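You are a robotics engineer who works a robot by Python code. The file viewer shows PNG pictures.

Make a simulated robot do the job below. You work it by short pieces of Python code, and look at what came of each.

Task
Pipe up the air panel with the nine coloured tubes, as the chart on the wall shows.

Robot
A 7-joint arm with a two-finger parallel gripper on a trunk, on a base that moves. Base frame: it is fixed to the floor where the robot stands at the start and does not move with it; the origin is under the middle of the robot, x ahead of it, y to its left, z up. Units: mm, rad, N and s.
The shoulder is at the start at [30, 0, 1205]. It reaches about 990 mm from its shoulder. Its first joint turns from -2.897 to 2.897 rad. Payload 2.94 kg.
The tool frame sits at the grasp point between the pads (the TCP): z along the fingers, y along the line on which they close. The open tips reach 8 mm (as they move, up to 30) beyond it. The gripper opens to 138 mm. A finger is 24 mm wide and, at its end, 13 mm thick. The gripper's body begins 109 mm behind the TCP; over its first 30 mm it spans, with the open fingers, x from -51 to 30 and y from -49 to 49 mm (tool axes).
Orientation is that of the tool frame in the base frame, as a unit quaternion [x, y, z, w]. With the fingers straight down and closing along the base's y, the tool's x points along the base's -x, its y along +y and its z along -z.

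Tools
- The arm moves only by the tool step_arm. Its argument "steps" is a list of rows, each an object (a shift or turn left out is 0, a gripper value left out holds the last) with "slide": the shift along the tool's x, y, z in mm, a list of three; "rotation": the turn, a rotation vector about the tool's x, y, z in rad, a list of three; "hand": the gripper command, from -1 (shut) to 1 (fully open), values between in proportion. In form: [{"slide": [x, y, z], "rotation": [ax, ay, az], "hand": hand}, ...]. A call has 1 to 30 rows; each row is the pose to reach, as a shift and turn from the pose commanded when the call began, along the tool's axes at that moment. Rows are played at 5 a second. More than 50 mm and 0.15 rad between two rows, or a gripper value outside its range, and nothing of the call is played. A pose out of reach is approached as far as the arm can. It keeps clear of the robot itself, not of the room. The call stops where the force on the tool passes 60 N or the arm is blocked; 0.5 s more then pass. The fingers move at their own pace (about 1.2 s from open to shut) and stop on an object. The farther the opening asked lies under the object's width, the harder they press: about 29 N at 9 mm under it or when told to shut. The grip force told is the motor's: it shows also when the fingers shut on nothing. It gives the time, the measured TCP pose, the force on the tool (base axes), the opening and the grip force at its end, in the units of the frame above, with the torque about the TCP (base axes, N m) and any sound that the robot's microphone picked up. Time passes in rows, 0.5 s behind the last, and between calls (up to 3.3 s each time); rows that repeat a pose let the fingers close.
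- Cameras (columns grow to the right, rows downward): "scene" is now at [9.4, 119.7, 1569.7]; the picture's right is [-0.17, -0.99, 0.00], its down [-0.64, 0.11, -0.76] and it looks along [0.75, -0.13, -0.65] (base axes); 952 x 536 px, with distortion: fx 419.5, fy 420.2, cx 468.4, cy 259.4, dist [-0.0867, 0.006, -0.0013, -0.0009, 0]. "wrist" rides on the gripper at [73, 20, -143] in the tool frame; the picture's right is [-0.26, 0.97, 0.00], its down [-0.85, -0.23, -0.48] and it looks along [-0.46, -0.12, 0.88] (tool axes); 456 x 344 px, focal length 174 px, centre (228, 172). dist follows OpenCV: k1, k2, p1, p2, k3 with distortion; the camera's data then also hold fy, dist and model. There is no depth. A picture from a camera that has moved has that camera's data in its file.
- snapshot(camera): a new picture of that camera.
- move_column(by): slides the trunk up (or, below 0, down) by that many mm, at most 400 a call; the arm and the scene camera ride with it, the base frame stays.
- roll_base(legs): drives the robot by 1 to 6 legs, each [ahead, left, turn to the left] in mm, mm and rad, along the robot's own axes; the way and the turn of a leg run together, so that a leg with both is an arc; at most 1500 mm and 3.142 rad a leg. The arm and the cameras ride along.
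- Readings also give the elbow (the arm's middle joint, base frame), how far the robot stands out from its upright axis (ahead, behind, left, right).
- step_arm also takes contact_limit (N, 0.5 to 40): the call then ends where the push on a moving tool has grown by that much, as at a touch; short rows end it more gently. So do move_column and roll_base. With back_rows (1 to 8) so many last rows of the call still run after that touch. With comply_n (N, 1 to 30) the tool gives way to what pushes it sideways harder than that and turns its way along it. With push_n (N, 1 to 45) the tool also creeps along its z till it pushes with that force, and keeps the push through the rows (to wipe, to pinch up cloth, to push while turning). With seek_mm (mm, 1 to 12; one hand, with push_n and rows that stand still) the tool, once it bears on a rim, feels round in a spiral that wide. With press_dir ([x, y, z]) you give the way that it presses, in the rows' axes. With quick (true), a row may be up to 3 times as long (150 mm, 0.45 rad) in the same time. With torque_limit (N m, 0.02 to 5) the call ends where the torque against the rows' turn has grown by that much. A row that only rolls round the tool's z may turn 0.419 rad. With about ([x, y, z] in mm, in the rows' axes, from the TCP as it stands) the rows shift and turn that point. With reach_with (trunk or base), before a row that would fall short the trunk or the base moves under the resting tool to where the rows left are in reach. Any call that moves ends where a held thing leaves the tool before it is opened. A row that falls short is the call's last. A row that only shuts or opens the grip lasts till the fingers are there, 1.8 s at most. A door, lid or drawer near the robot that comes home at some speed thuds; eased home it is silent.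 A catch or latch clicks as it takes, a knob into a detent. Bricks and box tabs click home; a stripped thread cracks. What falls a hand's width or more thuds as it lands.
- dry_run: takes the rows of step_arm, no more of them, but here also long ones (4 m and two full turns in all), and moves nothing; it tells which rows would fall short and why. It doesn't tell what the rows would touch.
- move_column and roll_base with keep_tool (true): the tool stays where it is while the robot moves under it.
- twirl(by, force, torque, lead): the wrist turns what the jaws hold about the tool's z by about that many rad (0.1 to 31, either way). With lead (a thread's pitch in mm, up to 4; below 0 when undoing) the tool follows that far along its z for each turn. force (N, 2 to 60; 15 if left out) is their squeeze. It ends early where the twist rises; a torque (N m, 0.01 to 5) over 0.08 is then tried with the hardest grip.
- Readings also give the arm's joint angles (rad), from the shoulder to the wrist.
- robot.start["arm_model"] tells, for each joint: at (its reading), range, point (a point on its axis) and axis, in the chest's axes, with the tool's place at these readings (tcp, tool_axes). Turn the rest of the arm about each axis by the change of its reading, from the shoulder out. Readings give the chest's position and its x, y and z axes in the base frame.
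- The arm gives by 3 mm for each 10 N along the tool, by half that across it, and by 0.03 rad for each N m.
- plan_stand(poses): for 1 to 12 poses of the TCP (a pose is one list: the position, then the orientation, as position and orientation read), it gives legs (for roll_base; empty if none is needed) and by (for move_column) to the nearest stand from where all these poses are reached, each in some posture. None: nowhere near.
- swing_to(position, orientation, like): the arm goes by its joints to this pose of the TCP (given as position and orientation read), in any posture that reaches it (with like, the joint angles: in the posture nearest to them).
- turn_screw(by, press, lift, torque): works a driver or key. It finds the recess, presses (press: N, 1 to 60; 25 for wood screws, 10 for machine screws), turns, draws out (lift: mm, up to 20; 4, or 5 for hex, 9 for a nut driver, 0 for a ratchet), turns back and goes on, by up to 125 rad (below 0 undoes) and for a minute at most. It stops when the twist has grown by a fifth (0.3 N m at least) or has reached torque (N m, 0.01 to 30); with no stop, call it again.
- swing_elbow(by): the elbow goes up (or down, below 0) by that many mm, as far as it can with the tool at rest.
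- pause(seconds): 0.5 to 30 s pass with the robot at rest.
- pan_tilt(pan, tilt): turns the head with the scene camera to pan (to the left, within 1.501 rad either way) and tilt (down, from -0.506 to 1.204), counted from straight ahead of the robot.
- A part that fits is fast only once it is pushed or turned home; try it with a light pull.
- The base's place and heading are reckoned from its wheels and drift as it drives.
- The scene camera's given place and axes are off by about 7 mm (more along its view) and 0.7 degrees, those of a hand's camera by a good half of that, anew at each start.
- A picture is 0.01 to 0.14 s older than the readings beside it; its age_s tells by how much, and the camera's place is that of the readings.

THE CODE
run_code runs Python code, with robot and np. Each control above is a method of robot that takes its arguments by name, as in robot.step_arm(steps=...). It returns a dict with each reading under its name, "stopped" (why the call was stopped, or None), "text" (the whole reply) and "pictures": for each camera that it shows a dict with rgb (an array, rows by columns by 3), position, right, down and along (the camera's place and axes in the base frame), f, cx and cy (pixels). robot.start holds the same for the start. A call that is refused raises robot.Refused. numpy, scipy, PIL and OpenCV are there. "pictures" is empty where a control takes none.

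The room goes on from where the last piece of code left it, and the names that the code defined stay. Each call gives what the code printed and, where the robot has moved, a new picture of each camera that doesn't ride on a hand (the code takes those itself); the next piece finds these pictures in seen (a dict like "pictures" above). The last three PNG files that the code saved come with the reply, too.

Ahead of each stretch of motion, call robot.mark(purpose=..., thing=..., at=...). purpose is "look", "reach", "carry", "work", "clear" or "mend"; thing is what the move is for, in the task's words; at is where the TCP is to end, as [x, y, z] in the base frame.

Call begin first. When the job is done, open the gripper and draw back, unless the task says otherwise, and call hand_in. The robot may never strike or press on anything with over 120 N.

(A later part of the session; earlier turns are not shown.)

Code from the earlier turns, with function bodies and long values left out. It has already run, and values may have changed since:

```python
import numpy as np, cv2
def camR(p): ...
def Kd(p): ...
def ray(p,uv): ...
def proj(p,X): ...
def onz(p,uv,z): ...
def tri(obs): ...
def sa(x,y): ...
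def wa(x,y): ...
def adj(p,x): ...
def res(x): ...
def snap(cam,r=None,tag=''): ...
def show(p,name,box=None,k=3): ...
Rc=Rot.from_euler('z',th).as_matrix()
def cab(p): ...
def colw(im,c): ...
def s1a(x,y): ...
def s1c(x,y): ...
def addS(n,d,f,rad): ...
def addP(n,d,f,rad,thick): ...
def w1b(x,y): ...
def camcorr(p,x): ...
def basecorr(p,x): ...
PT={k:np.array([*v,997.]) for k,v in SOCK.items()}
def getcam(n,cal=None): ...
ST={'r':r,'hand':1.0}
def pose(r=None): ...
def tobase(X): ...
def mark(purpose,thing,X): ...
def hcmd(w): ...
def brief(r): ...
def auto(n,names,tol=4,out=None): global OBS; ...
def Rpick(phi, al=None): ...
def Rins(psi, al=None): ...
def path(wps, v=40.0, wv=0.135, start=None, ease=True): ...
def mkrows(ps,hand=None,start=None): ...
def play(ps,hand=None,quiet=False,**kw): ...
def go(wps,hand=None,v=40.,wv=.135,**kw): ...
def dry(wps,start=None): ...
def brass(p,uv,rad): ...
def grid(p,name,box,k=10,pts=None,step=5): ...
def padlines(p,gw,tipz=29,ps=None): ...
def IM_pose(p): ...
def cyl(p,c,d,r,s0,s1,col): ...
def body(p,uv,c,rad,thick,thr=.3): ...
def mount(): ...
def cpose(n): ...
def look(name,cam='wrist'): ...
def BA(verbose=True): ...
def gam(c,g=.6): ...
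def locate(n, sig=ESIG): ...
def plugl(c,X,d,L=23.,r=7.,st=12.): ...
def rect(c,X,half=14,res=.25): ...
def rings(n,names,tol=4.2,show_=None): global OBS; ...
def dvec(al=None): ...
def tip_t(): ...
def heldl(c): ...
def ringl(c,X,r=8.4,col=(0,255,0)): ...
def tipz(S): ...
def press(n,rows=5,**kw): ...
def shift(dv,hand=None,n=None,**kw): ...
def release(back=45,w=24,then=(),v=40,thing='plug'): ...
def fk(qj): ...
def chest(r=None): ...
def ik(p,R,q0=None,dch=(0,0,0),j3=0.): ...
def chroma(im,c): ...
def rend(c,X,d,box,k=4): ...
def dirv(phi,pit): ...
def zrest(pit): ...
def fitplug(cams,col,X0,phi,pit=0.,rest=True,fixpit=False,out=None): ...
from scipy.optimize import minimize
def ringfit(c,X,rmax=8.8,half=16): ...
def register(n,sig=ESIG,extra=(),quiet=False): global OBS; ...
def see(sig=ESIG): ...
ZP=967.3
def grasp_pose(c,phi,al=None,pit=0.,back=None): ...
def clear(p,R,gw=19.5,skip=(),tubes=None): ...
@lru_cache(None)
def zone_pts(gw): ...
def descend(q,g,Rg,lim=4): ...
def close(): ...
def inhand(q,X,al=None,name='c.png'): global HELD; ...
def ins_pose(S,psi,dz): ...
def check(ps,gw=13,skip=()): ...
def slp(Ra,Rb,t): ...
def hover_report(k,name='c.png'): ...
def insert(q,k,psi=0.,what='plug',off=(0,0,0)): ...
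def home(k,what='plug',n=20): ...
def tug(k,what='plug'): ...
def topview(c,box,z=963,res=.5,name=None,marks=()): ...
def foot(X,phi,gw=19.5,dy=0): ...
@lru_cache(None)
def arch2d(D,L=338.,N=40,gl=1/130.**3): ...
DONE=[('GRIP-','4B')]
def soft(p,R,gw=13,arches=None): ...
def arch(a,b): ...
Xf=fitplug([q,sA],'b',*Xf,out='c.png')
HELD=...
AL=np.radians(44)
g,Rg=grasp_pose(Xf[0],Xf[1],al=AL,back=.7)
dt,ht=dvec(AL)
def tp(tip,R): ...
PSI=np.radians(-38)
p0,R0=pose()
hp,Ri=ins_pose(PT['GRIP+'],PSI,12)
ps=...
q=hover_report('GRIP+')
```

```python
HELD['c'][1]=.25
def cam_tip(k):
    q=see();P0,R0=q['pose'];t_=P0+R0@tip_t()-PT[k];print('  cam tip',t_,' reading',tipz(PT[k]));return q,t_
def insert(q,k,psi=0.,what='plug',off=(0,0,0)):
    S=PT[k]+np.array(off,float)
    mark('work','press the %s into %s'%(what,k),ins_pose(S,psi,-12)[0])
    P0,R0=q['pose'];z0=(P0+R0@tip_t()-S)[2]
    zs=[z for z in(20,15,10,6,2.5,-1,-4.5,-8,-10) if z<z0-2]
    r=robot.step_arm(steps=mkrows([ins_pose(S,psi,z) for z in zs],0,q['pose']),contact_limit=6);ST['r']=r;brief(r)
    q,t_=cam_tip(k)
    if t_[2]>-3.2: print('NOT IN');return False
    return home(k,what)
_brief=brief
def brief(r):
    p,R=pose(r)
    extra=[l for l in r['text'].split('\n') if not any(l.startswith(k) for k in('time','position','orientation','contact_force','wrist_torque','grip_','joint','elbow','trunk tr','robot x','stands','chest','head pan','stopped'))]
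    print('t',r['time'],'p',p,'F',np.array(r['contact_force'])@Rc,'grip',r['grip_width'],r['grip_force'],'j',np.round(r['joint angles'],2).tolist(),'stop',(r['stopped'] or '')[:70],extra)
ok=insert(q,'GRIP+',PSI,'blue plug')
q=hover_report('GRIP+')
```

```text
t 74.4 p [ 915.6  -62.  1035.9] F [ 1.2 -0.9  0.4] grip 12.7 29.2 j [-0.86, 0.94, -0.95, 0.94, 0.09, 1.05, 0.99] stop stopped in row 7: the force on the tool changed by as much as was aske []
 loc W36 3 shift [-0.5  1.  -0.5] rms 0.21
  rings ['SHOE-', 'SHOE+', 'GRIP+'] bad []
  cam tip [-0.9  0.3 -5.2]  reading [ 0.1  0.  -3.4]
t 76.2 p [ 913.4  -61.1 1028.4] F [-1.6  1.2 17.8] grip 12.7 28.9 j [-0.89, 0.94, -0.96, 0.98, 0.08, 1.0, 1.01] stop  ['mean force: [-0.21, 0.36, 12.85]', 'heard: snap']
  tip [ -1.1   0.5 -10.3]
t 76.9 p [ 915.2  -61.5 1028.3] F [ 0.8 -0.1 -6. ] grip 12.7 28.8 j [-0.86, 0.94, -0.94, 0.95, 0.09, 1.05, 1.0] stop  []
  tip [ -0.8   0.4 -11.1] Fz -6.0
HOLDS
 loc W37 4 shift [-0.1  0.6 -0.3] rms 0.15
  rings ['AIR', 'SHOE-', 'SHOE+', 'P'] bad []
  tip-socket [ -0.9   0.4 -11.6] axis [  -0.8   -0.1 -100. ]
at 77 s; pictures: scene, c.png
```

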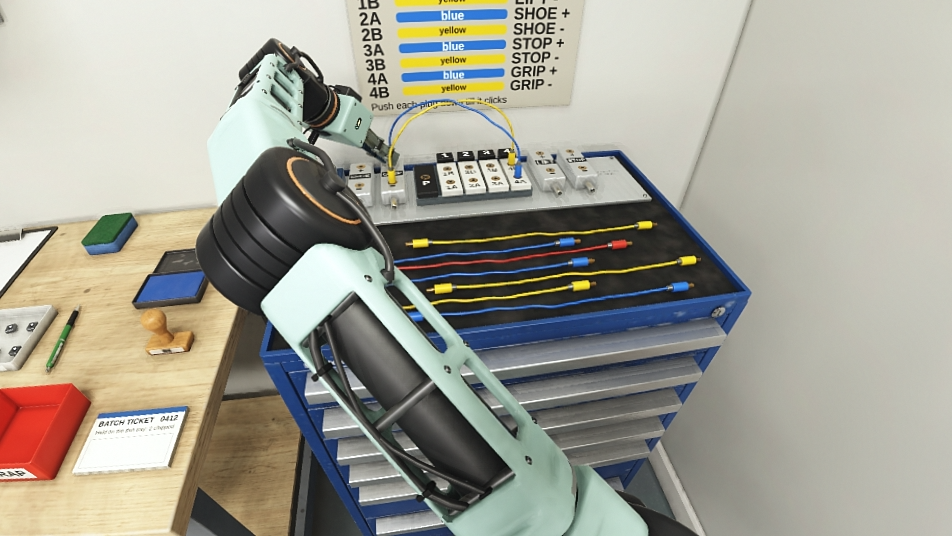

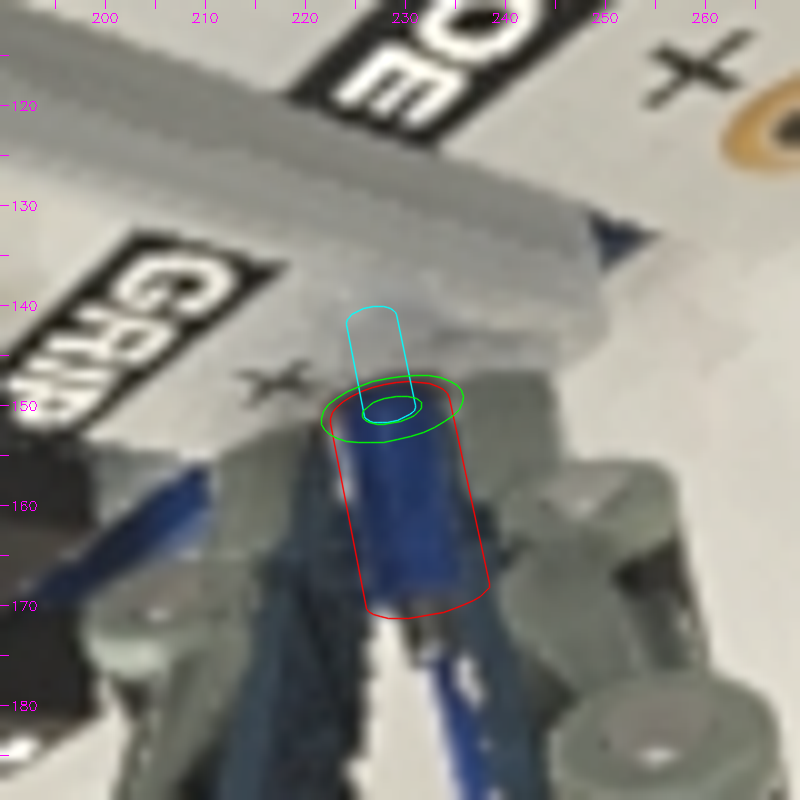

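```python
DONE.append(('4A','GRIP+'))
import itertools
from scipy.spatial import cKDTree
TUB={'y4':('GRIP-','4B'),'b4':('4A','GRIP+'),'y1':('1B','LIFT-'),'b1':('1A','LIFT+'),'y2':('2B','SHOE-'),'b2':('2A','SHOE+'),'y3':('3B','STOP-'),'b3':('3A','STOP+'),'r':('AIR','P')}
def obst(t):
    a,b=TUB[t];C=arch(a,b);C=np.vstack([C,(C[1:]+C[:-1])/2]);rad=np.full(len(C),2.5)
    V=np.vstack([PT[k]+[0,0,z] for k in(a,b) for z in(2,8,14,20,26)]);return np.vstack([C,V]),np.r_[rad,np.tile([7,7,7,7,4.3],2)]
OB={t:obst(t) for t in TUB}
PSIS=np.arange(-50,51,10);keepH=dict(HELD)
al=np.radians(42);dt,ht=dvec(al);g_,R_=grasp_pose([0,0,0],0,al=al,back=.7);HELD={'c':-R_.T@g_,'d':dt}
G=np.vstack(list(zone_pts(20).values()));TAB={}
for t in TUB:
    for k in TUB[t]:
        for ps_ in PSIS:
            p_,R_=ins_pose(PT[k],np.radians(ps_),-12);p2,_=ins_pose(PT[k],np.radians(ps_),6)
            T=cKDTree(np.vstack([p_+G@R_.T,p2+G@R_.T]))
            for o in TUB:
                if o!=t: TAB[k,ps_,o]=float((T.query(OB[o][0])[0]-OB[o][1]).min())
HELD=keepH
def best(k,done):
    return max((min(min(TAB[k,p_,o] for o in done),14)-abs(p_)*.03,int(p_)) for p_ in PSIS)
res=[];cache={}
for perm in itertools.permutations(['y1','b1','y2','b2','y3','b3','r']):
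    done=['y4','b4'];sc=0;det=[]
    for t in perm:
        for k in TUB[t]:
            key=(k,frozenset(done))
            if key not in cache:cache[key]=best(k,done)
            v,p_=cache[key];sc+=np.exp(-v/4);det.append((k,p_,round(v)))
        done=done+[t]
    res.append((round(float(sc),2),perm,det))
res.sort(key=lambda x:x[0])
for x in res[:6]:print(x)
for x in res:
    if x[1] in(('y2','y1','b1','y3','b2','b3','r'),('y1','b1','y3','y2','b2','b3','r'),('y1','b1','y2','b2','y3','b3','r'),('y2','b2','r','y1','b1','y3','b3')):print(x)
```

```text
(1.17, ('y1', 'y2', 'b1', 'y3', 'b3', 'b2', 'r'), [('1B', 0, 14), ('LIFT-', 0, 14), ('2B', 0, 12), ('SHOE-', 0, 14), ('1A', 0, 14), ('LIFT+', 50, 12), ('3B', -20, 2), ('STOP-', 0, 14), ('3A', -40, 13), ('STOP+', 50, 12), ('2A', 0, 13), ('SHOE+', -50, 12), ('AIR', 0, 14), ('P', -10, 13)])
(1.17, ('y2', 'y1', 'b1', 'y3', 'b3', 'b2', 'r'), [('2B', 0, 14), ('SHOE-', 0, 14), ('1B', -10, 12), ('LIFT-', 0, 14), ('1A', 0, 14), ('LIFT+', 50, 12), ('3B', -20, 2), ('STOP-', 0, 14), ('3A', -40, 13), ('STOP+', 50, 12), ('2A', 0, 13), ('SHOE+', -50, 12), ('AIR', 0, 14), ('P', -10, 13)])
(1.18, ('y1', 'y2', 'b1', 'y3', 'b2', 'b3', 'r'), [('1B', 0, 14), ('LIFT-', 0, 14), ('2B', 0, 12), ('SHOE-', 0, 14), ('1A', 0, 14), ('LIFT+', 50, 12), ('3B', -20, 2), ('STOP-', 0, 14), ('2A', 40, 13), ('SHOE+', -50, 12), ('3A', 0, 12), ('STOP+', 50, 12), ('AIR', 0, 14), ('P', -10, 13)])
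(1.18, ('y1', 'y2', 'b1', 'y3', 'b2', 'r', 'b3'), [('1B', 0, 14), ('LIFT-', 0, 14), ('2B', 0, 12), ('SHOE-', 0, 14), ('1A', 0, 14), ('LIFT+', 50, 12), ('3B', -20, 2), ('STOP-', 0, 14), ('2A', 40, 13), ('SHOE+', -50, 12), ('AIR', 0, 14), ('P', -10, 13), ('3A', 0, 12), ('STOP+', 50, 12)])
(1.18, ('y2', 'y1', 'b1', 'y3', 'b2', 'b3', 'r'), [('2B', 0, 14), ('SHOE-', 0, 14), ('1B', -10, 12), ('LIFT-', 0, 14), ('1A', 0, 14), ('LIFT+', 50, 12), ('3B', -20, 2), ('STOP-', 0, 14), ('2A', 40, 13), ('SHOE+', -50, 12), ('3A', 0, 12), ('STOP+', 50, 12), ('AIR', 0, 14), ('P', -10, 13)])
(1.18, ('y2', 'y1', 'b1', 'y3', 'b2', 'r', 'b3'), [('2B', 0, 14), ('SHOE-', 0, 14), ('1B', -10, 12), ('LIFT-', 0, 14), ('1A', 0, 14), ('LIFT+', 50, 12), ('3B', -20, 2), ('STOP-', 0, 14), ('2A', 40, 13), ('SHOE+', -50, 12), ('AIR', 0, 14), ('P', -10, 13), ('3A', 0, 12), ('STOP+', 50, 12)])
(1.18, ('y2', 'y1', 'b1', 'y3', 'b2', 'b3', 'r'), [('2B', 0, 14), ('SHOE-', 0, 14), ('1B', -10, 12), ('LIFT-', 0, 14), ('1A', 0, 14), ('LIFT+', 50, 12), ('3B', -20, 2), ('STOP-', 0, 14), ('2A', 40, 13), ('SHOE+', -50, 12), ('3A', 0, 12), ('STOP+', 50, 12), ('AIR', 0, 14), ('P', -10, 13)])
(1.78, ('y1', 'b1', 'y3', 'y2', 'b2', 'b3', 'r'), [('1B', 0, 14), ('LIFT-', 0, 14), ('1A', 0, 14), ('LIFT+', 50, 12), ('3B', -20, 2), ('STOP-', 0, 14), ('2B', 10, 2), ('SHOE-', 0, 14), ('2A', 40, 13), ('SHOE+', -50, 12), ('3A', 0, 12), ('STOP+', 50, 12), ('AIR', 0, 14), ('P', -10, 13)])
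(2.28, ('y1', 'b1', 'y2', 'b2', 'y3', 'b3', 'r'), [('1B', 0, 14), ('LIFT-', 0, 14), ('1A', 0, 14), ('LIFT+', 50, 12), ('2B', 10, 2), ('SHOE-', 0, 14), ('2A', 40, 13), ('SHOE+', -50, 12), ('3B', -10, -1), ('STOP-', 0, 14), ('3A', 0, 12), ('STOP+', 50, 12), ('AIR', 0, 14), ('P', -10, 13)])
(2.53, ('y2', 'b2', 'r', 'y1', 'b1', 'y3', 'b3'), [('2B', 0, 14), ('SHOE-', 0, 14), ('2A', 0, 14), ('SHOE+', -50, 12), ('AIR', 0, 14), ('P', 0, 14), ('1B', -10, 0), ('LIFT-', 0, 14), ('1A', -40, 13), ('LIFT+', 50, 12), ('3B', -10, -1), ('STOP-', 0, 14), ('3A', 0, 12), ('STOP+', 50, 12)])
at 77 s; pictures: none, as the robot has not moved
```

```python
AL=np.radians(43)
def grasp(X,phi,al=None,pit=0.): return grasp_pose(X,phi,al=AL if al is None else al,pit=pit,back=.6)
def report(ps,gw=20,skip=()):
    check(ps,gw,skip);print('  soft',[int(min(soft(*x,gw).values())) for x in ps])
def out_pose(back=45):
    p,R=pose();return p-R[:,2]*back+[0,0,4],R
q34=register('W33',quiet=True)
Xn=(np.array([712.5,-112,ZP]),np.pi/2,0.)
g,Rg=grasp(*Xn[:2]);out,R=out_pose(55)
ps=path([(out,R),(np.array([800,-30,1090.]),slp(R,Rg,.2)),(np.array([725,-100,1060.]),slp(R,Rg,.8)),(g+[0,0,24],Rg)],v=40);report(ps[1:])
release(thing='blue plug in GRIP +',w=22)
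mark('reach','left plug of the next yellow tube',g)
play(ps,19.5)
q=see();Xn=fitplug([q],'y',*Xn,fixpit=True,out='c.png');show(q,'a.png')
topview(q,(650,760,-180,-50),964,.2,'b.png',foot(Xn[0],Xn[1]))
```

```text
loc W33 3 shift [ 1.2  0.6 -0.3] rms 0.18
  clear {'tip': (23.7, 'GRIP-'), 'finger': (37.5, 'top'), 'body': (84.4, 'valves'), 'cam': (125.6, 'cylL'), 'wrist': (108.4, '4A')}
  soft [18, 20, 51, 62, 69, 76, 82, 85, 90, 93, 98, 98, 92, 90]
t 82.2 p [ 712.  -132.  1014.8] F [0.9 0.  0.3] grip 19.1 0.0 j [-0.31, 0.54, -0.72, 1.58, 1.09, 1.61, 0.94] stop  []
 loc W38 8 shift [ 0.6  0.4 -0.8] rms 0.23
 loc W38 7 shift [ 0.3  0.3 -0.3] rms 0.16
  rings ['AIR', 'SHOE-', 'SHOE+', 'P', '1A', '1B', '2A'] bad ['3A']
plug y [ 709.8 -114.4  967.3] phi 88.8 pitch 0.0 cost 126.7
at 82 s; pictures: scene, c.png, a.png, b.png
```

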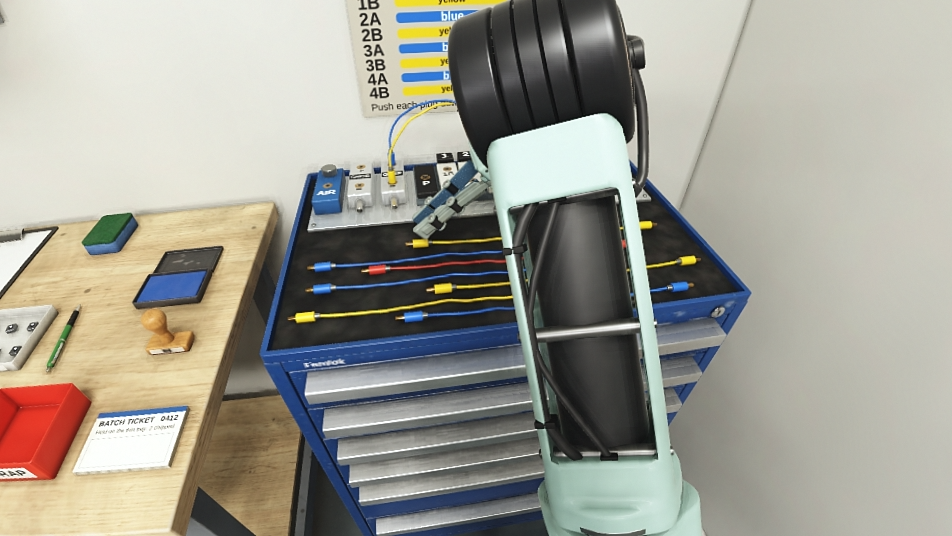

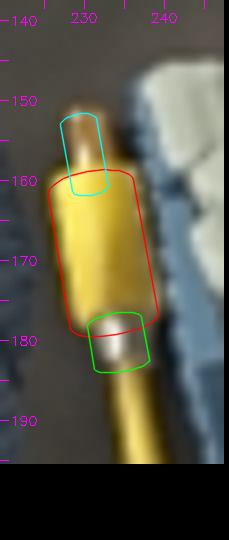

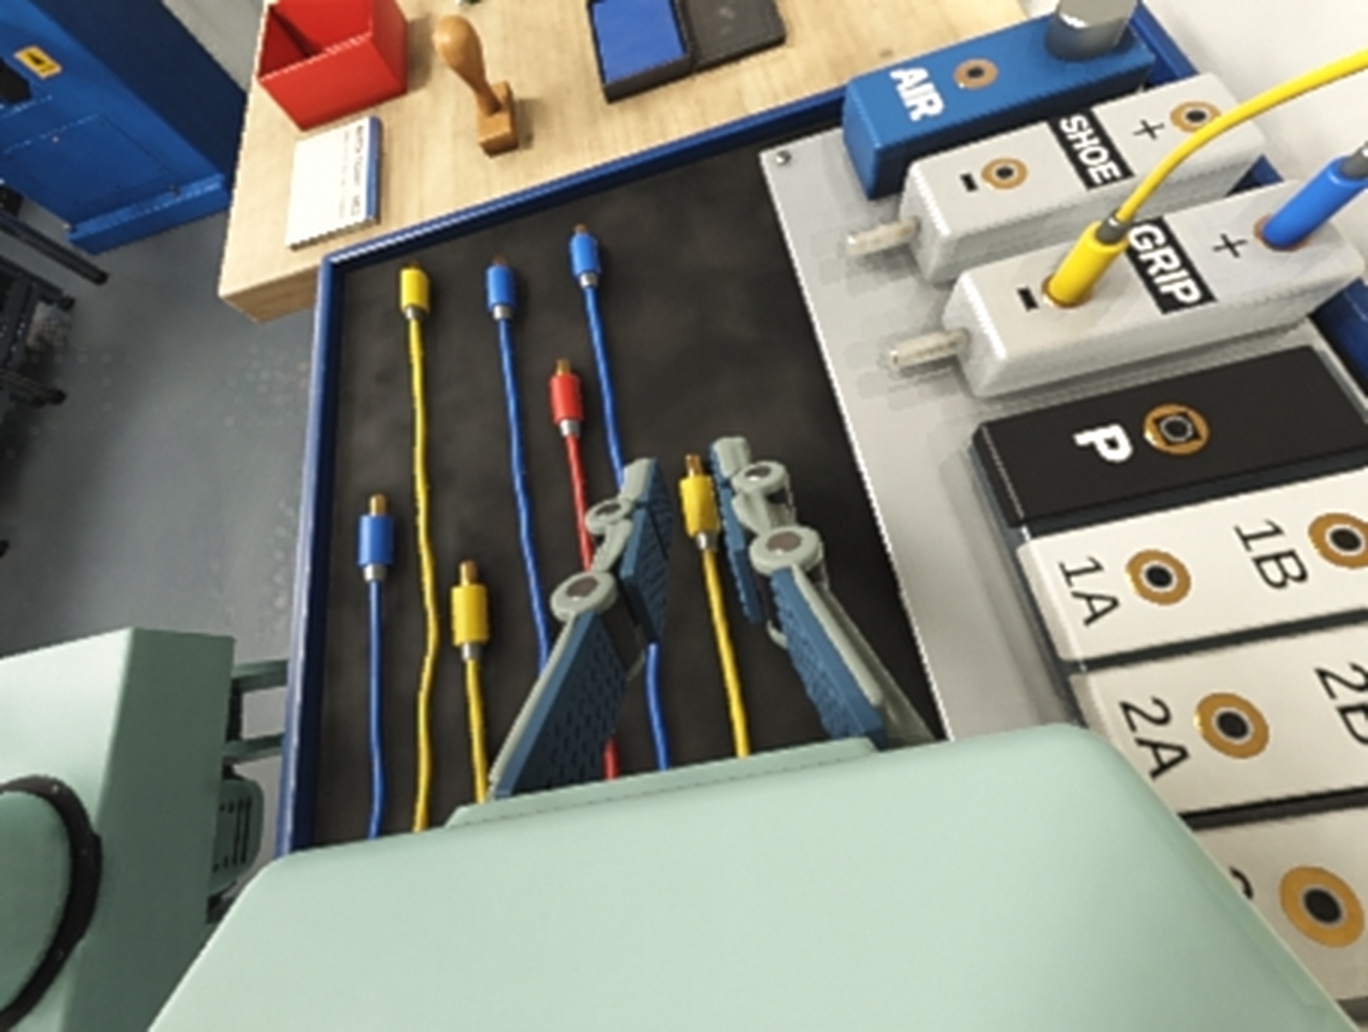

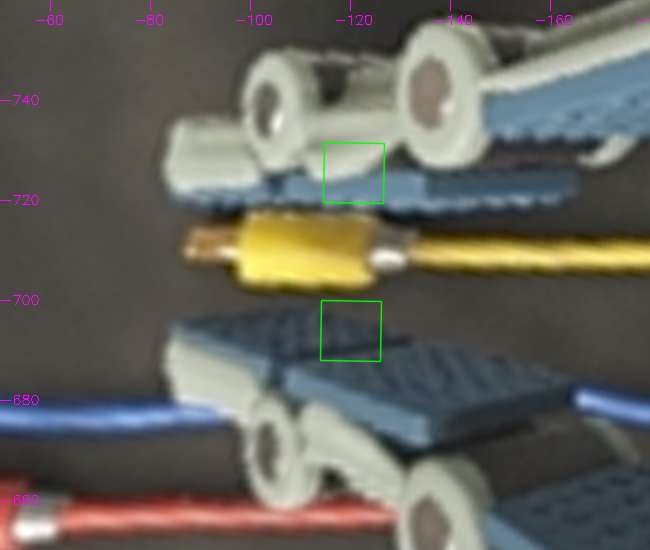

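```python
def grab(q,Xp,al=None,dy=0.,name='c.png'):
    global HELD
    al=AL if al is None else al
    X,phi,pit=Xp;n=np.array([-np.sin(phi),np.cos(phi),0])
    g,Rg=grasp(X+n*dy,phi,al,pit)
    r=descend(q,g,Rg)
    if r['stopped'] and pose()[0][2]-g[2]>2.2: print('STOPPED HIGH');return False
    r=close();q=see();inhand(q,X,al,name)
    dt,ht=dvec(al);HELD['c']=HELD['c']+dt*.6-ht*1.3+[0,.25,0]
    ok=11.8<r['grip_width']<14.2
    print('GRIPPED' if ok else 'BAD GRIP');return ok
if grab(q,Xn,name='b.png'):
    p0,R0=pose();hp,Ri=ins_pose(PT['SHOE-'],0,8)
    ps=path([(p0+[0,8,32],slp(R0,Ri,.05)),tp((735,-40,1035),slp(R0,Ri,.62)),tp((830,-15,1022),slp(R0,Ri,.97)),(hp,Ri)],v=35);report(ps[2:],13)
    mark('carry','yellow tube to SHOE -',ins_pose(PT['SHOE-'],0,-12)[0])
    play(ps,0)
    q=hover_report('SHOE-');show(q,'a.png')
```

```text
t 83.7 p [ 709.9 -133.   989.6] F [-0.1 -0.1  2.2] grip 19.1 0.1 j [-0.31, 0.56, -0.71, 1.64, 1.1, 1.56, 0.91] stop  []
  off [0.5 1.  1.3]
t 84.7 p [ 709.7 -133.3  989.1] F [-0.4  0.3 -0.3] grip 12.8 28.7 j [-0.31, 0.56, -0.71, 1.64, 1.1, 1.56, 0.9] stop  ['mean force: [-0.14, 0.21, 1.21]']
 loc W39 4 shift [-0.5 -0.2  0.1] rms 0.15
  rings ['SHOE-', 'P', '1A', '2A'] bad []
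  in hand d,h,y 19.8 -20.1 -0.2
GRIPPED
  clear {'tip': (23.3, 'cylL'), 'finger': (40.3, 'GRIP-'), 'body': (132.8, 'valves'), 'cam': (109.8, 'top'), 'wrist': (171.5, '4A')}
  soft [110, 107, 109, 113, 112, 111, 108, 106, 103, 94, 79, 63, 48, 40, 35]
t 88.5 p [ 840.1  -13.7 1045.4] F [ 0.2 -0.2 -1.2] grip 12.8 28.5 j [-0.98, 0.44, -0.72, 1.59, 0.01, 0.5, 0.42] stop  []
 loc W40 1 shift [-0.5  0.2 -1.2] rms 0.13
  rings ['SHOE-'] bad []
  tip-socket [1.1 0.7 5.8] axis [   0.2    0.2 -100. ]
at 88 s; pictures: scene, b.png, c.png, a.png
```

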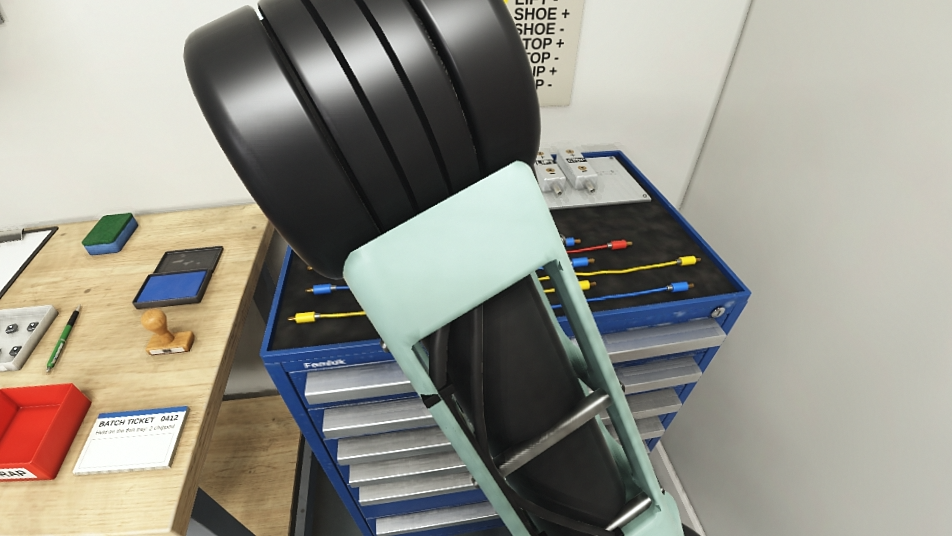

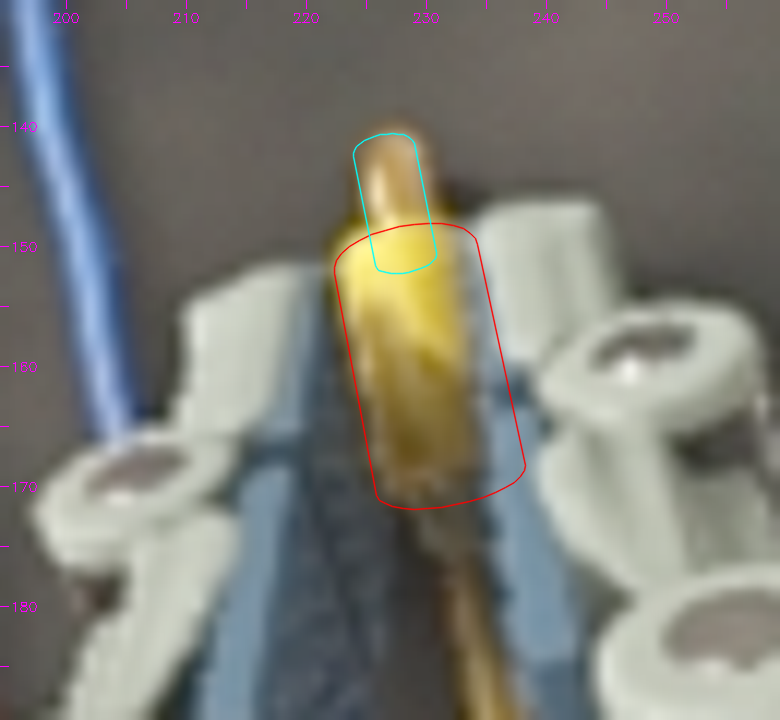

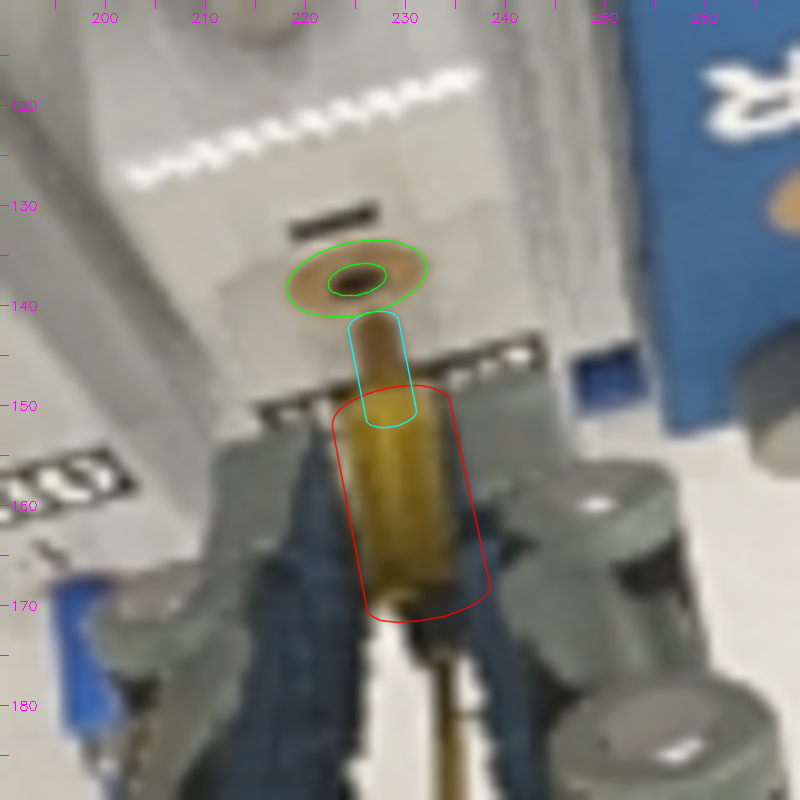

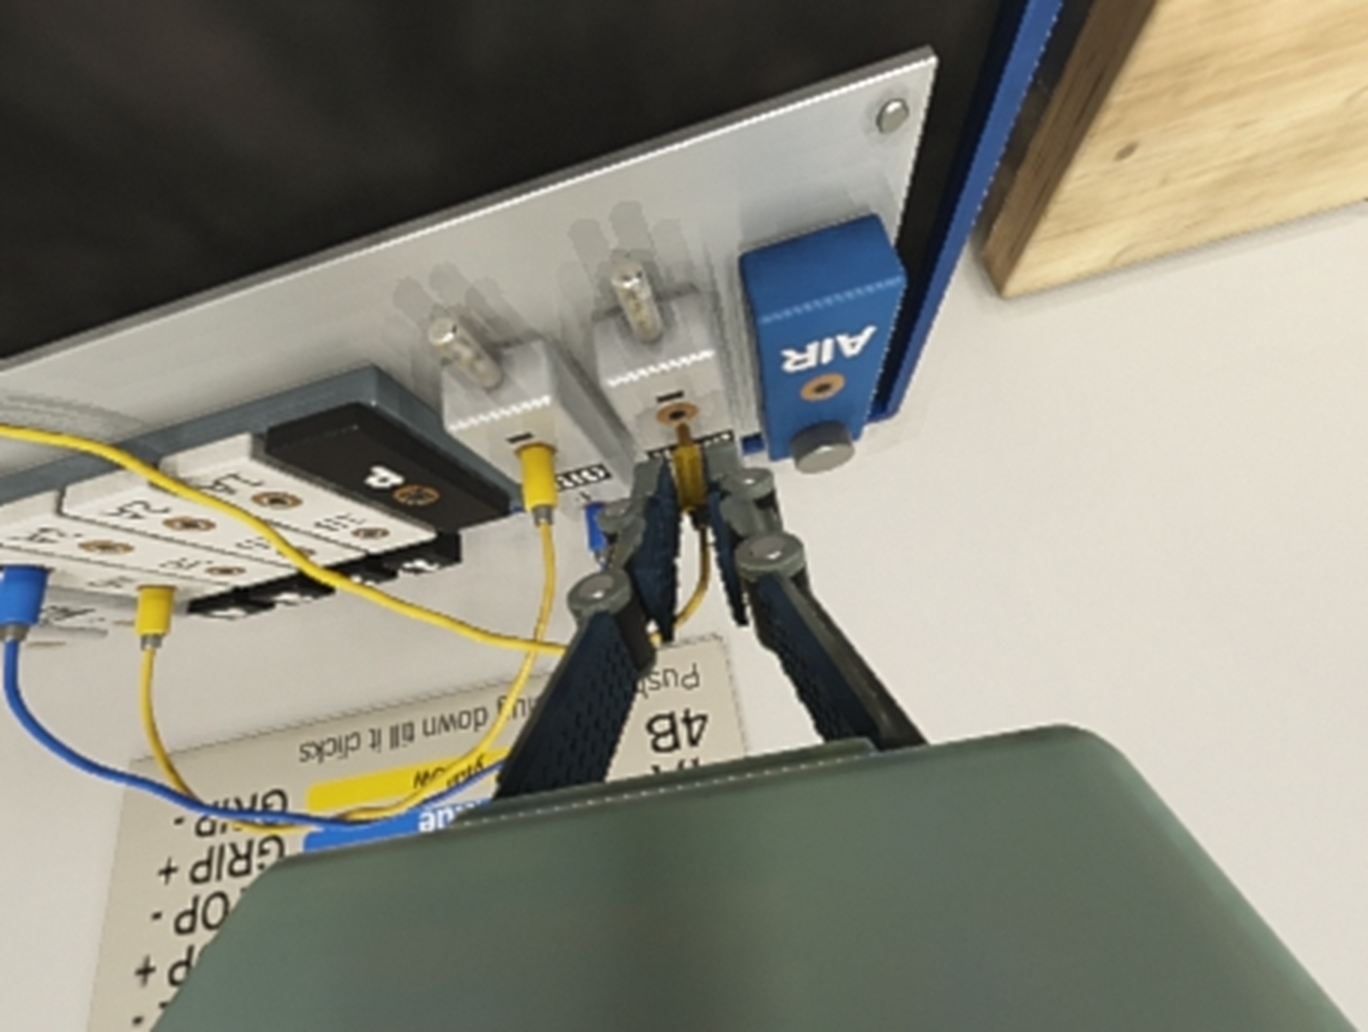

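```python
def ringfit(c,X,rmax=8.8,half=16):
    im,a=rect(c,X,half=half,res=.4);im=im.astype(np.float32)
    A,B=np.meshgrid(a,a,indexing='ij')
    s_=im.sum(2)/3+25;Br=np.clip(((im[...,0]-im[...,2])/s_-.13)/.2,0,1)*(im[...,0]-im[...,1]>.06*s_)*(im[...,1]>.5*im[...,0])*((im[...,0]-im[...,1])>.22*(im[...,0]-im[...,2]))
    n=int(10.8/.4);t=np.arange(-n,n+1)*.4;rr=np.hypot(*np.meshgrid(t,t))
    ringm=(rr>5.2)&(rr<7.8);T=ringm/ringm.sum()-.6*(rr>10.2)/(rr>10.2).sum()
    L=im.sum(2)/3;TL=(rr<2.2)/(rr<2.2).sum()
    S=cv2.matchTemplate(Br.astype(np.float32),T.astype(np.float32),cv2.TM_CCORR)
    Lc=cv2.matchTemplate(L,TL.astype(np.float32),cv2.TM_CCORR);Lr=cv2.matchTemplate(L,(ringm/ringm.sum()).astype(np.float32),cv2.TM_CCORR)
    S2=S+.7*np.clip(1-Lc/(Lr+1),-.5,.6)
    i,j=np.unravel_index(S2.argmax(),S.shape);o=np.array([a[i+n],a[j+n]])
    if S[i,j]<.5 or Lc[i,j]>.9*Lr[i,j]:return None
    def cost(o_):
        if np.linalg.norm(o_-o)>2.5:return 9.
        rr=np.hypot(A-o_[0],B-o_[1]);m=rr<rmax+.7;r_=rr[m];v=im[m]
        bins=(r_/.5).astype(int);cnt=np.bincount(bins);ok=cnt>0
        cen=(np.bincount(bins,r_)[ok]/cnt[ok]);w=np.ones(len(r_))
        for it in range(2):
            pv=np.stack([np.interp(r_,cen,np.bincount(bins,v[:,i]*w)[ok]/np.bincount(bins,w)[ok]) for i in range(3)],1)
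            e=np.linalg.norm(v-pv,axis=1);w=1/(1+(e/20)**2)
        w=np.clip(rmax+.7-r_,0,1)
        return (np.log1p((e/14)**2)*w).sum()/w.sum()
    s=minimize(cost,o,method='Nelder-Mead',options=dict(xatol=.03,fatol=1e-4,initial_simplex=o+np.array([[0,0],[.6,0],[0,.6]])))
    return X+[s.x[0],s.x[1],0],s.fun,S[i,j]
q=register('W40');P0,R0=q['pose'];t_=P0+R0@tip_t()-PT['SHOE-'];print(t_)
if q['n']>=3 and np.hypot(*t_[:2])<3:
    ok=insert(q,'SHOE-',0,'yellow plug')
    q=hover_report('SHOE-');show(q,'a.png')
```

```text
loc W40 6 shift [-0.1  0.3 -1.6] rms 0.09
  rings ['AIR', 'SHOE-', 'P', '1A', '2A', '3A'] bad []
[1.5 0.7 5.4]
t 90.3 p [ 838.4  -15.1 1034.5] F [0.4 0.2 0.7] grip 12.8 28.7 j [-0.98, 0.45, -0.72, 1.61, 0.0, 0.48, 0.43] stop stopped in row 5: the force on the tool changed by as much as was aske []
 loc W41 6 shift [ 0.3  1.5 -1.1] rms 0.11
  rings ['AIR', 'SHOE-', 'P', '1A', '2A', '3A'] bad []
  cam tip [-0.6 -0.4 -5.4]  reading [-1.2 -0.2 -4.9]
t 92.1 p [ 838.3  -13.9 1028.6] F [-0.8  1.1 19.9] grip 12.8 29.1 j [-1.0, 0.45, -0.73, 1.65, -0.0, 0.41, 0.44] stop  ['mean force: [-0.66, -0.45, 12.79]', 'heard: snap']
  tip [ -0.1   1.4 -10.2]
t 92.8 p [ 838.3  -15.7 1027.6] F [ 3.5  2.1 -7.7] grip 12.8 28.7 j [-0.98, 0.45, -0.71, 1.61, 0.0, 0.48, 0.42] stop  []
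  tip [ -1.6  -0.9 -12. ] Fz -7.7
HOLDS
 loc W42 4 shift [ 0.4  0.5 -0.9] rms 0.35
 loc W42 3 shift [ 0.4  0.6 -1.1] rms 0.07
  rings ['AIR', '1A', '2A'] bad ['P']
  tip-socket [ -1.   -0.2 -11.6] axis [  -0.7   -0.7 -100. ]
at 93 s; pictures: scene, c.png, a.png
```

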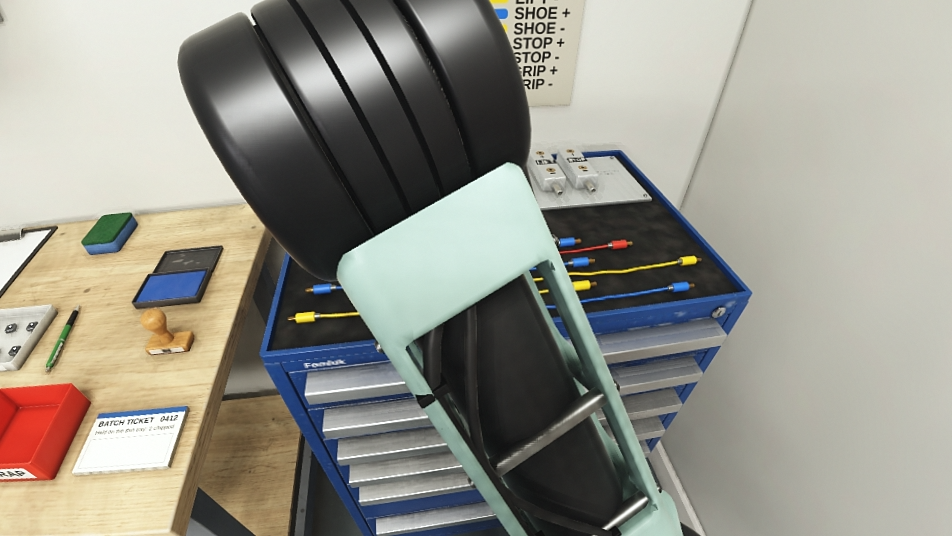

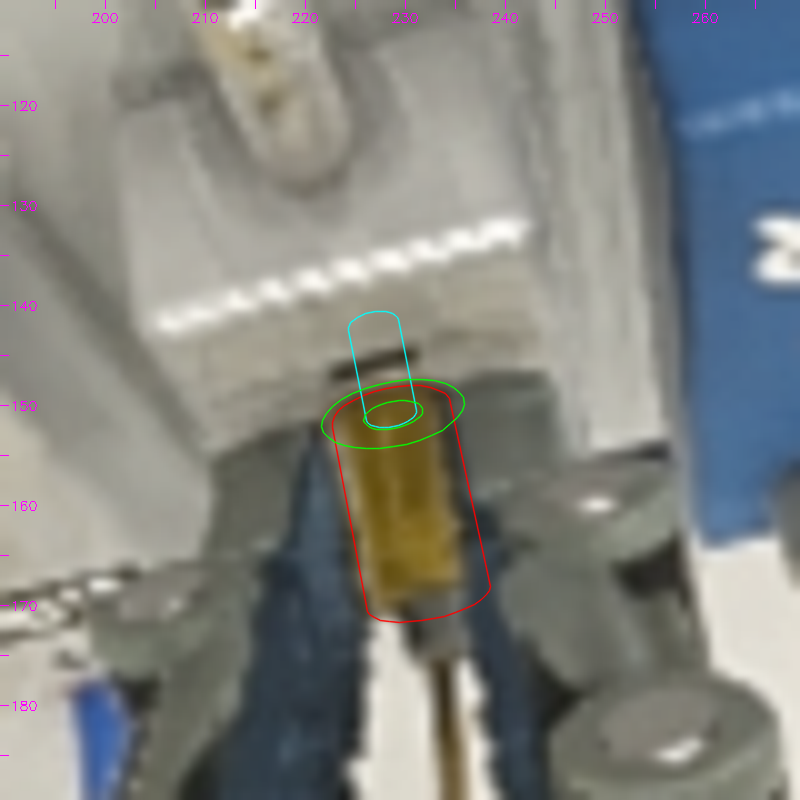

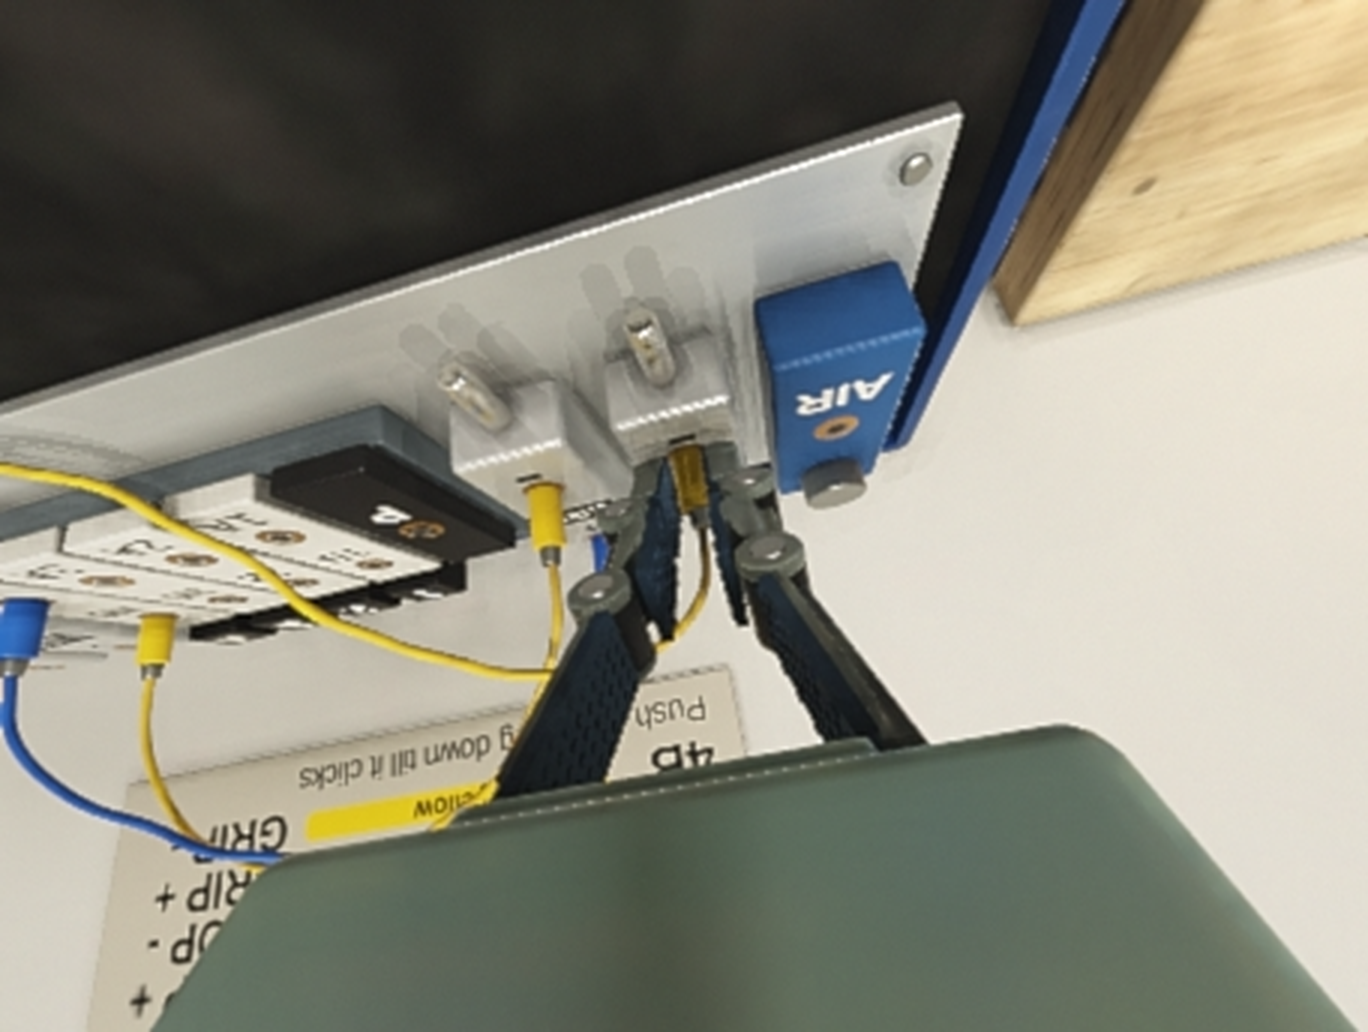

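```python
def blobs(c,col,zone=(530,800,-560,80)):
    M=(chroma(c['rgb'],col)>.6).astype(np.uint8)
    sc=c['f']/max(100,(c['position'][2]-ZP)/max(.4,-camR(c)[2,2]));e=max(3,int(round(9*sc)))|1
    k=3;m=cv2.morphologyEx(cv2.resize(M,None,fx=k,fy=k,interpolation=cv2.INTER_NEAREST),cv2.MORPH_OPEN,cv2.getStructuringElement(cv2.MORPH_ELLIPSE,(e*k|1,e*k|1)))
    n,lab,st,ce=cv2.connectedComponentsWithStats(m);o=[]
    for i in range(1,n):
        uv=(ce[i]+.5)/k-.5
        if ray(c,uv)[1][2]>-.1:continue
        X=onz(c,uv,ZP)
        if zone[0]<X[0]<zone[1] and zone[2]<X[1]<zone[3]:o.append(X)
    return o
def findplug(c,col,Xe,phi,out='c.png',**kw):
    B=blobs(c,col);X=min(B,key=lambda X:np.linalg.norm(X-Xe));print('  blob',X)
    return fitplug([c],col,X,phi,fixpit=True,out=out,**kw)
Xe=np.array([730,-290,ZP]);g,Rg=grasp(Xe,np.radians(-117));out,R=out_pose(50)
ps=path([(out,R),(np.array([765,-90,1110.]),slp(R,Rg,.3)),(np.array([742,-215,1085.]),slp(R,Rg,.8)),(g+[0,0,45],Rg)],v=40);report(ps[1:])
release(thing='yellow plug in SHOE -',w=22)
mark('reach','free end of the yellow tube',g)
play(ps,20.5)
q=see();show(q,'a.png');Xn=findplug(q,'y',Xe,np.radians(-117))
topview(q,(640,800,-380,-200),964,.25,'b.png',foot(Xn[0],Xn[1]))
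```

```text
clear {'tip': (45.6, 'SHOE-'), 'finger': (53.8, 'valves'), 'body': (77.1, 'valves'), 'cam': (142.3, 'top'), 'wrist': (68.9, 'wall')}
  soft [51, 56, 60, 68, 77, 86, 91, 93, 87, 70, 54, 40, 20, 11]
t 97.7 p [ 739.6 -272.8 1038.8] F [-0.5  0.5  0.8] grip 20.6 0.0 j [-0.46, 0.88, -0.6, 0.88, -0.29, 1.86, -1.17] stop  []
 loc W43 5 shift [1.1 0.3 0.1] rms 0.1
  rings ['3B', 'LIFT-', 'LIFT+', 'STOP-', 'STOP+'] bad []
  blob [ 578.4 -336.8  967.3]
plug y [ 578.7 -333.7  967.3] phi -90.8 pitch 0.0 cost 165.7
at 98 s; pictures: scene, a.png, c.png, b.png
```

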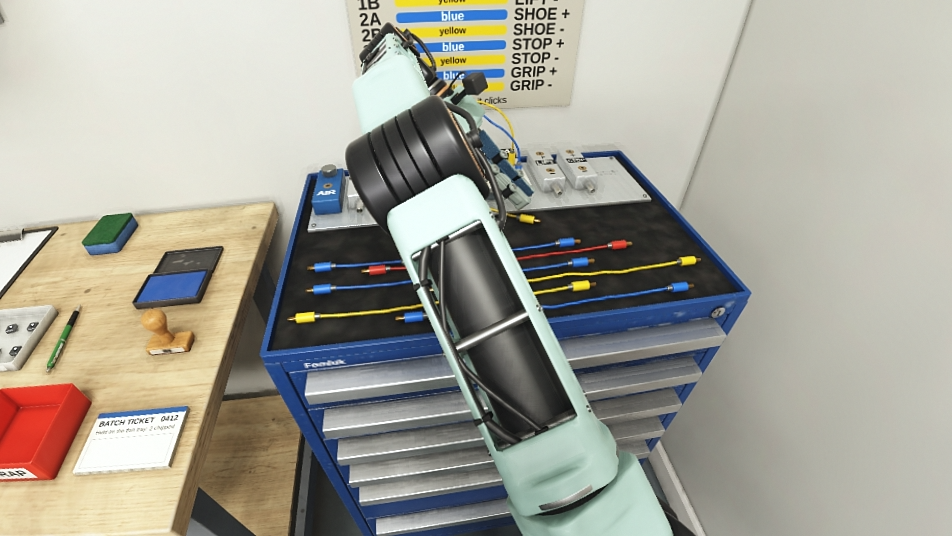

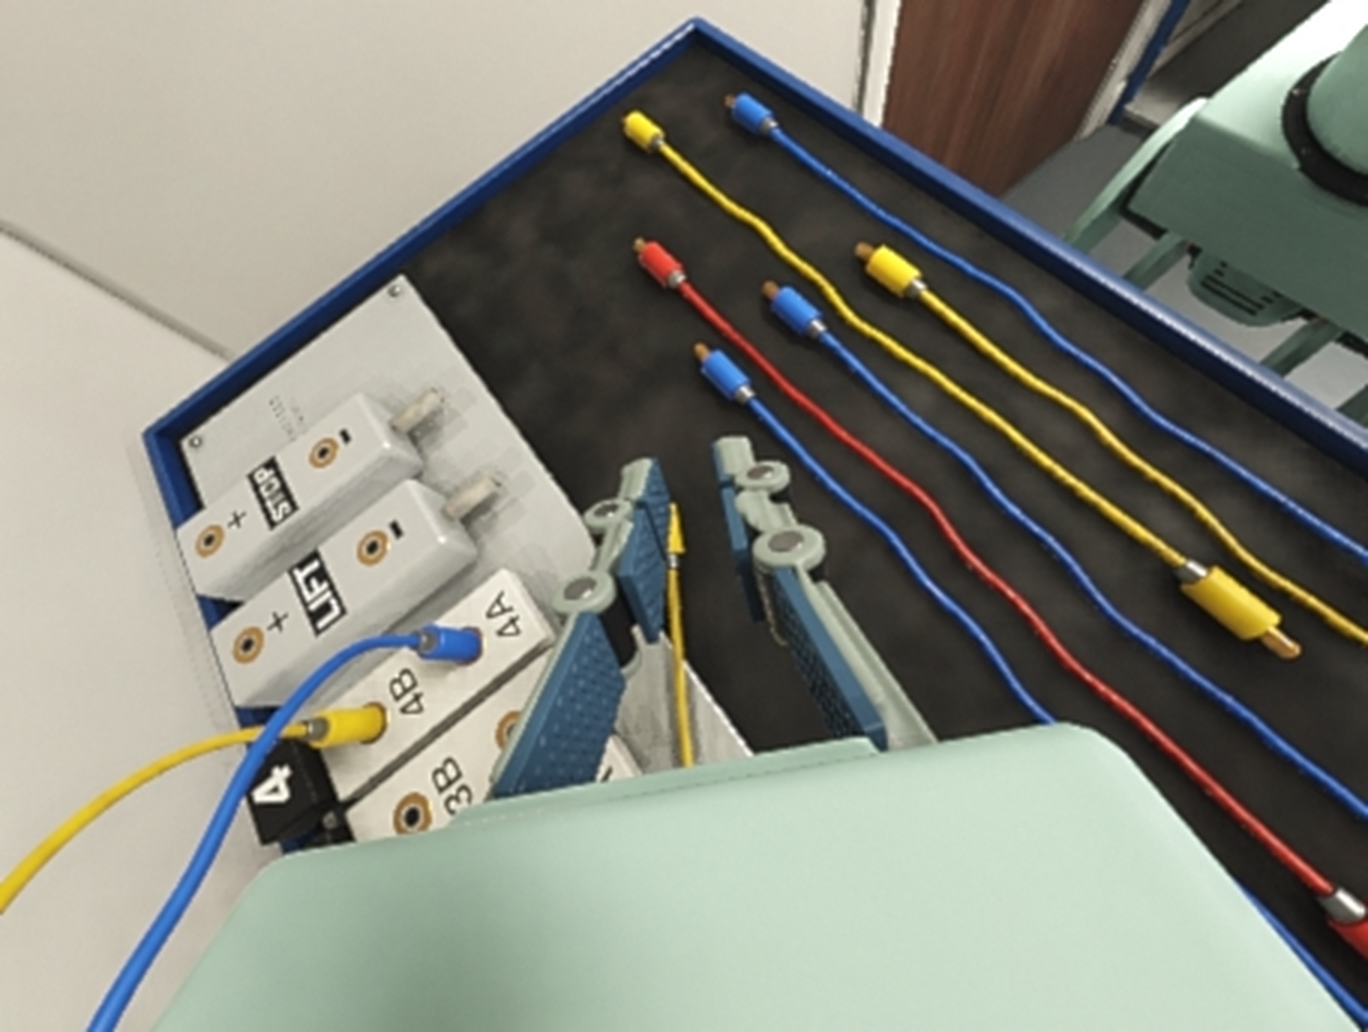

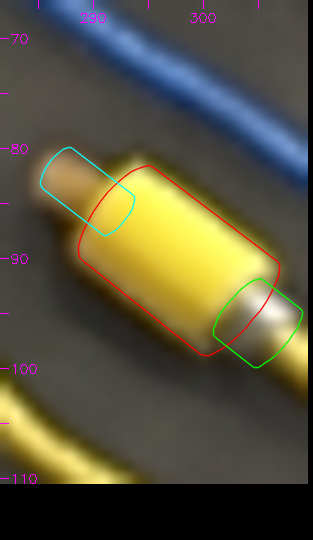

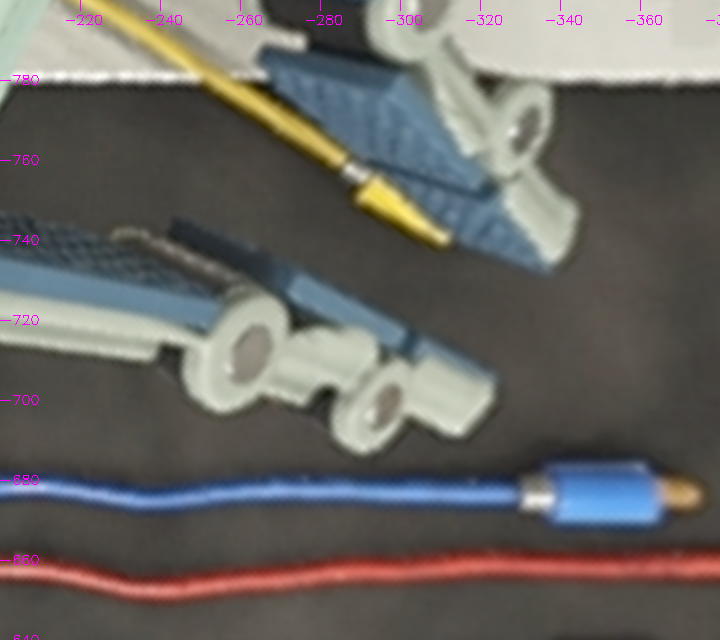

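```python
s=look('Sx','scene')
Xn=fitplug([s],'y',np.array([750,-299,ZP]),np.radians(-118),fixpit=True,out='b.png')
g,Rg=grasp(*Xn[:2]);print(clear(g,Rg),soft(g,Rg,20))
go([(g+[0,0,20],Rg)],hand=20.5,v=15)
q=see();Xn=fitplug([q,s],'y',*Xn,out='c.png');Xn=fitplug([q],'y',*Xn[:2],fixpit=True);show(q,'a.png')
```

```text
plug y [ 750.6 -300.5  967.3] phi -120.5 pitch 0.0 cost 72.5
{'tip': (32.3, 'valves'), 'finger': (13.5, 'top'), 'body': (32.1, 'valves'), 'cam': (124.1, 'valves'), 'wrist': (34.1, 'wall')} {'GRIP-/4B': 2.0, '4A/GRIP+': 5.0}
t 98.6 p [ 761.1 -282.2 1008.7] F [ 0.5  0.7 -0.7] grip 20.6 0.2 j [-0.37, 1.0, -0.58, 0.72, -0.24, 1.9, -1.14] stop  []
 loc W44 4 shift [ 0.1  0.4 -0.3] rms 0.08
  rings ['LIFT-', 'LIFT+', 'STOP-', 'STOP+'] bad []
plug y [ 751.4 -300.9  967.8] phi -118.7 pitch -2.6 cost 221.6
plug y [ 751.4 -300.9  967.3] phi -118.3 pitch 0.0 cost 148.0
at 99 s; pictures: scene, b.png, c.png, a.png
```

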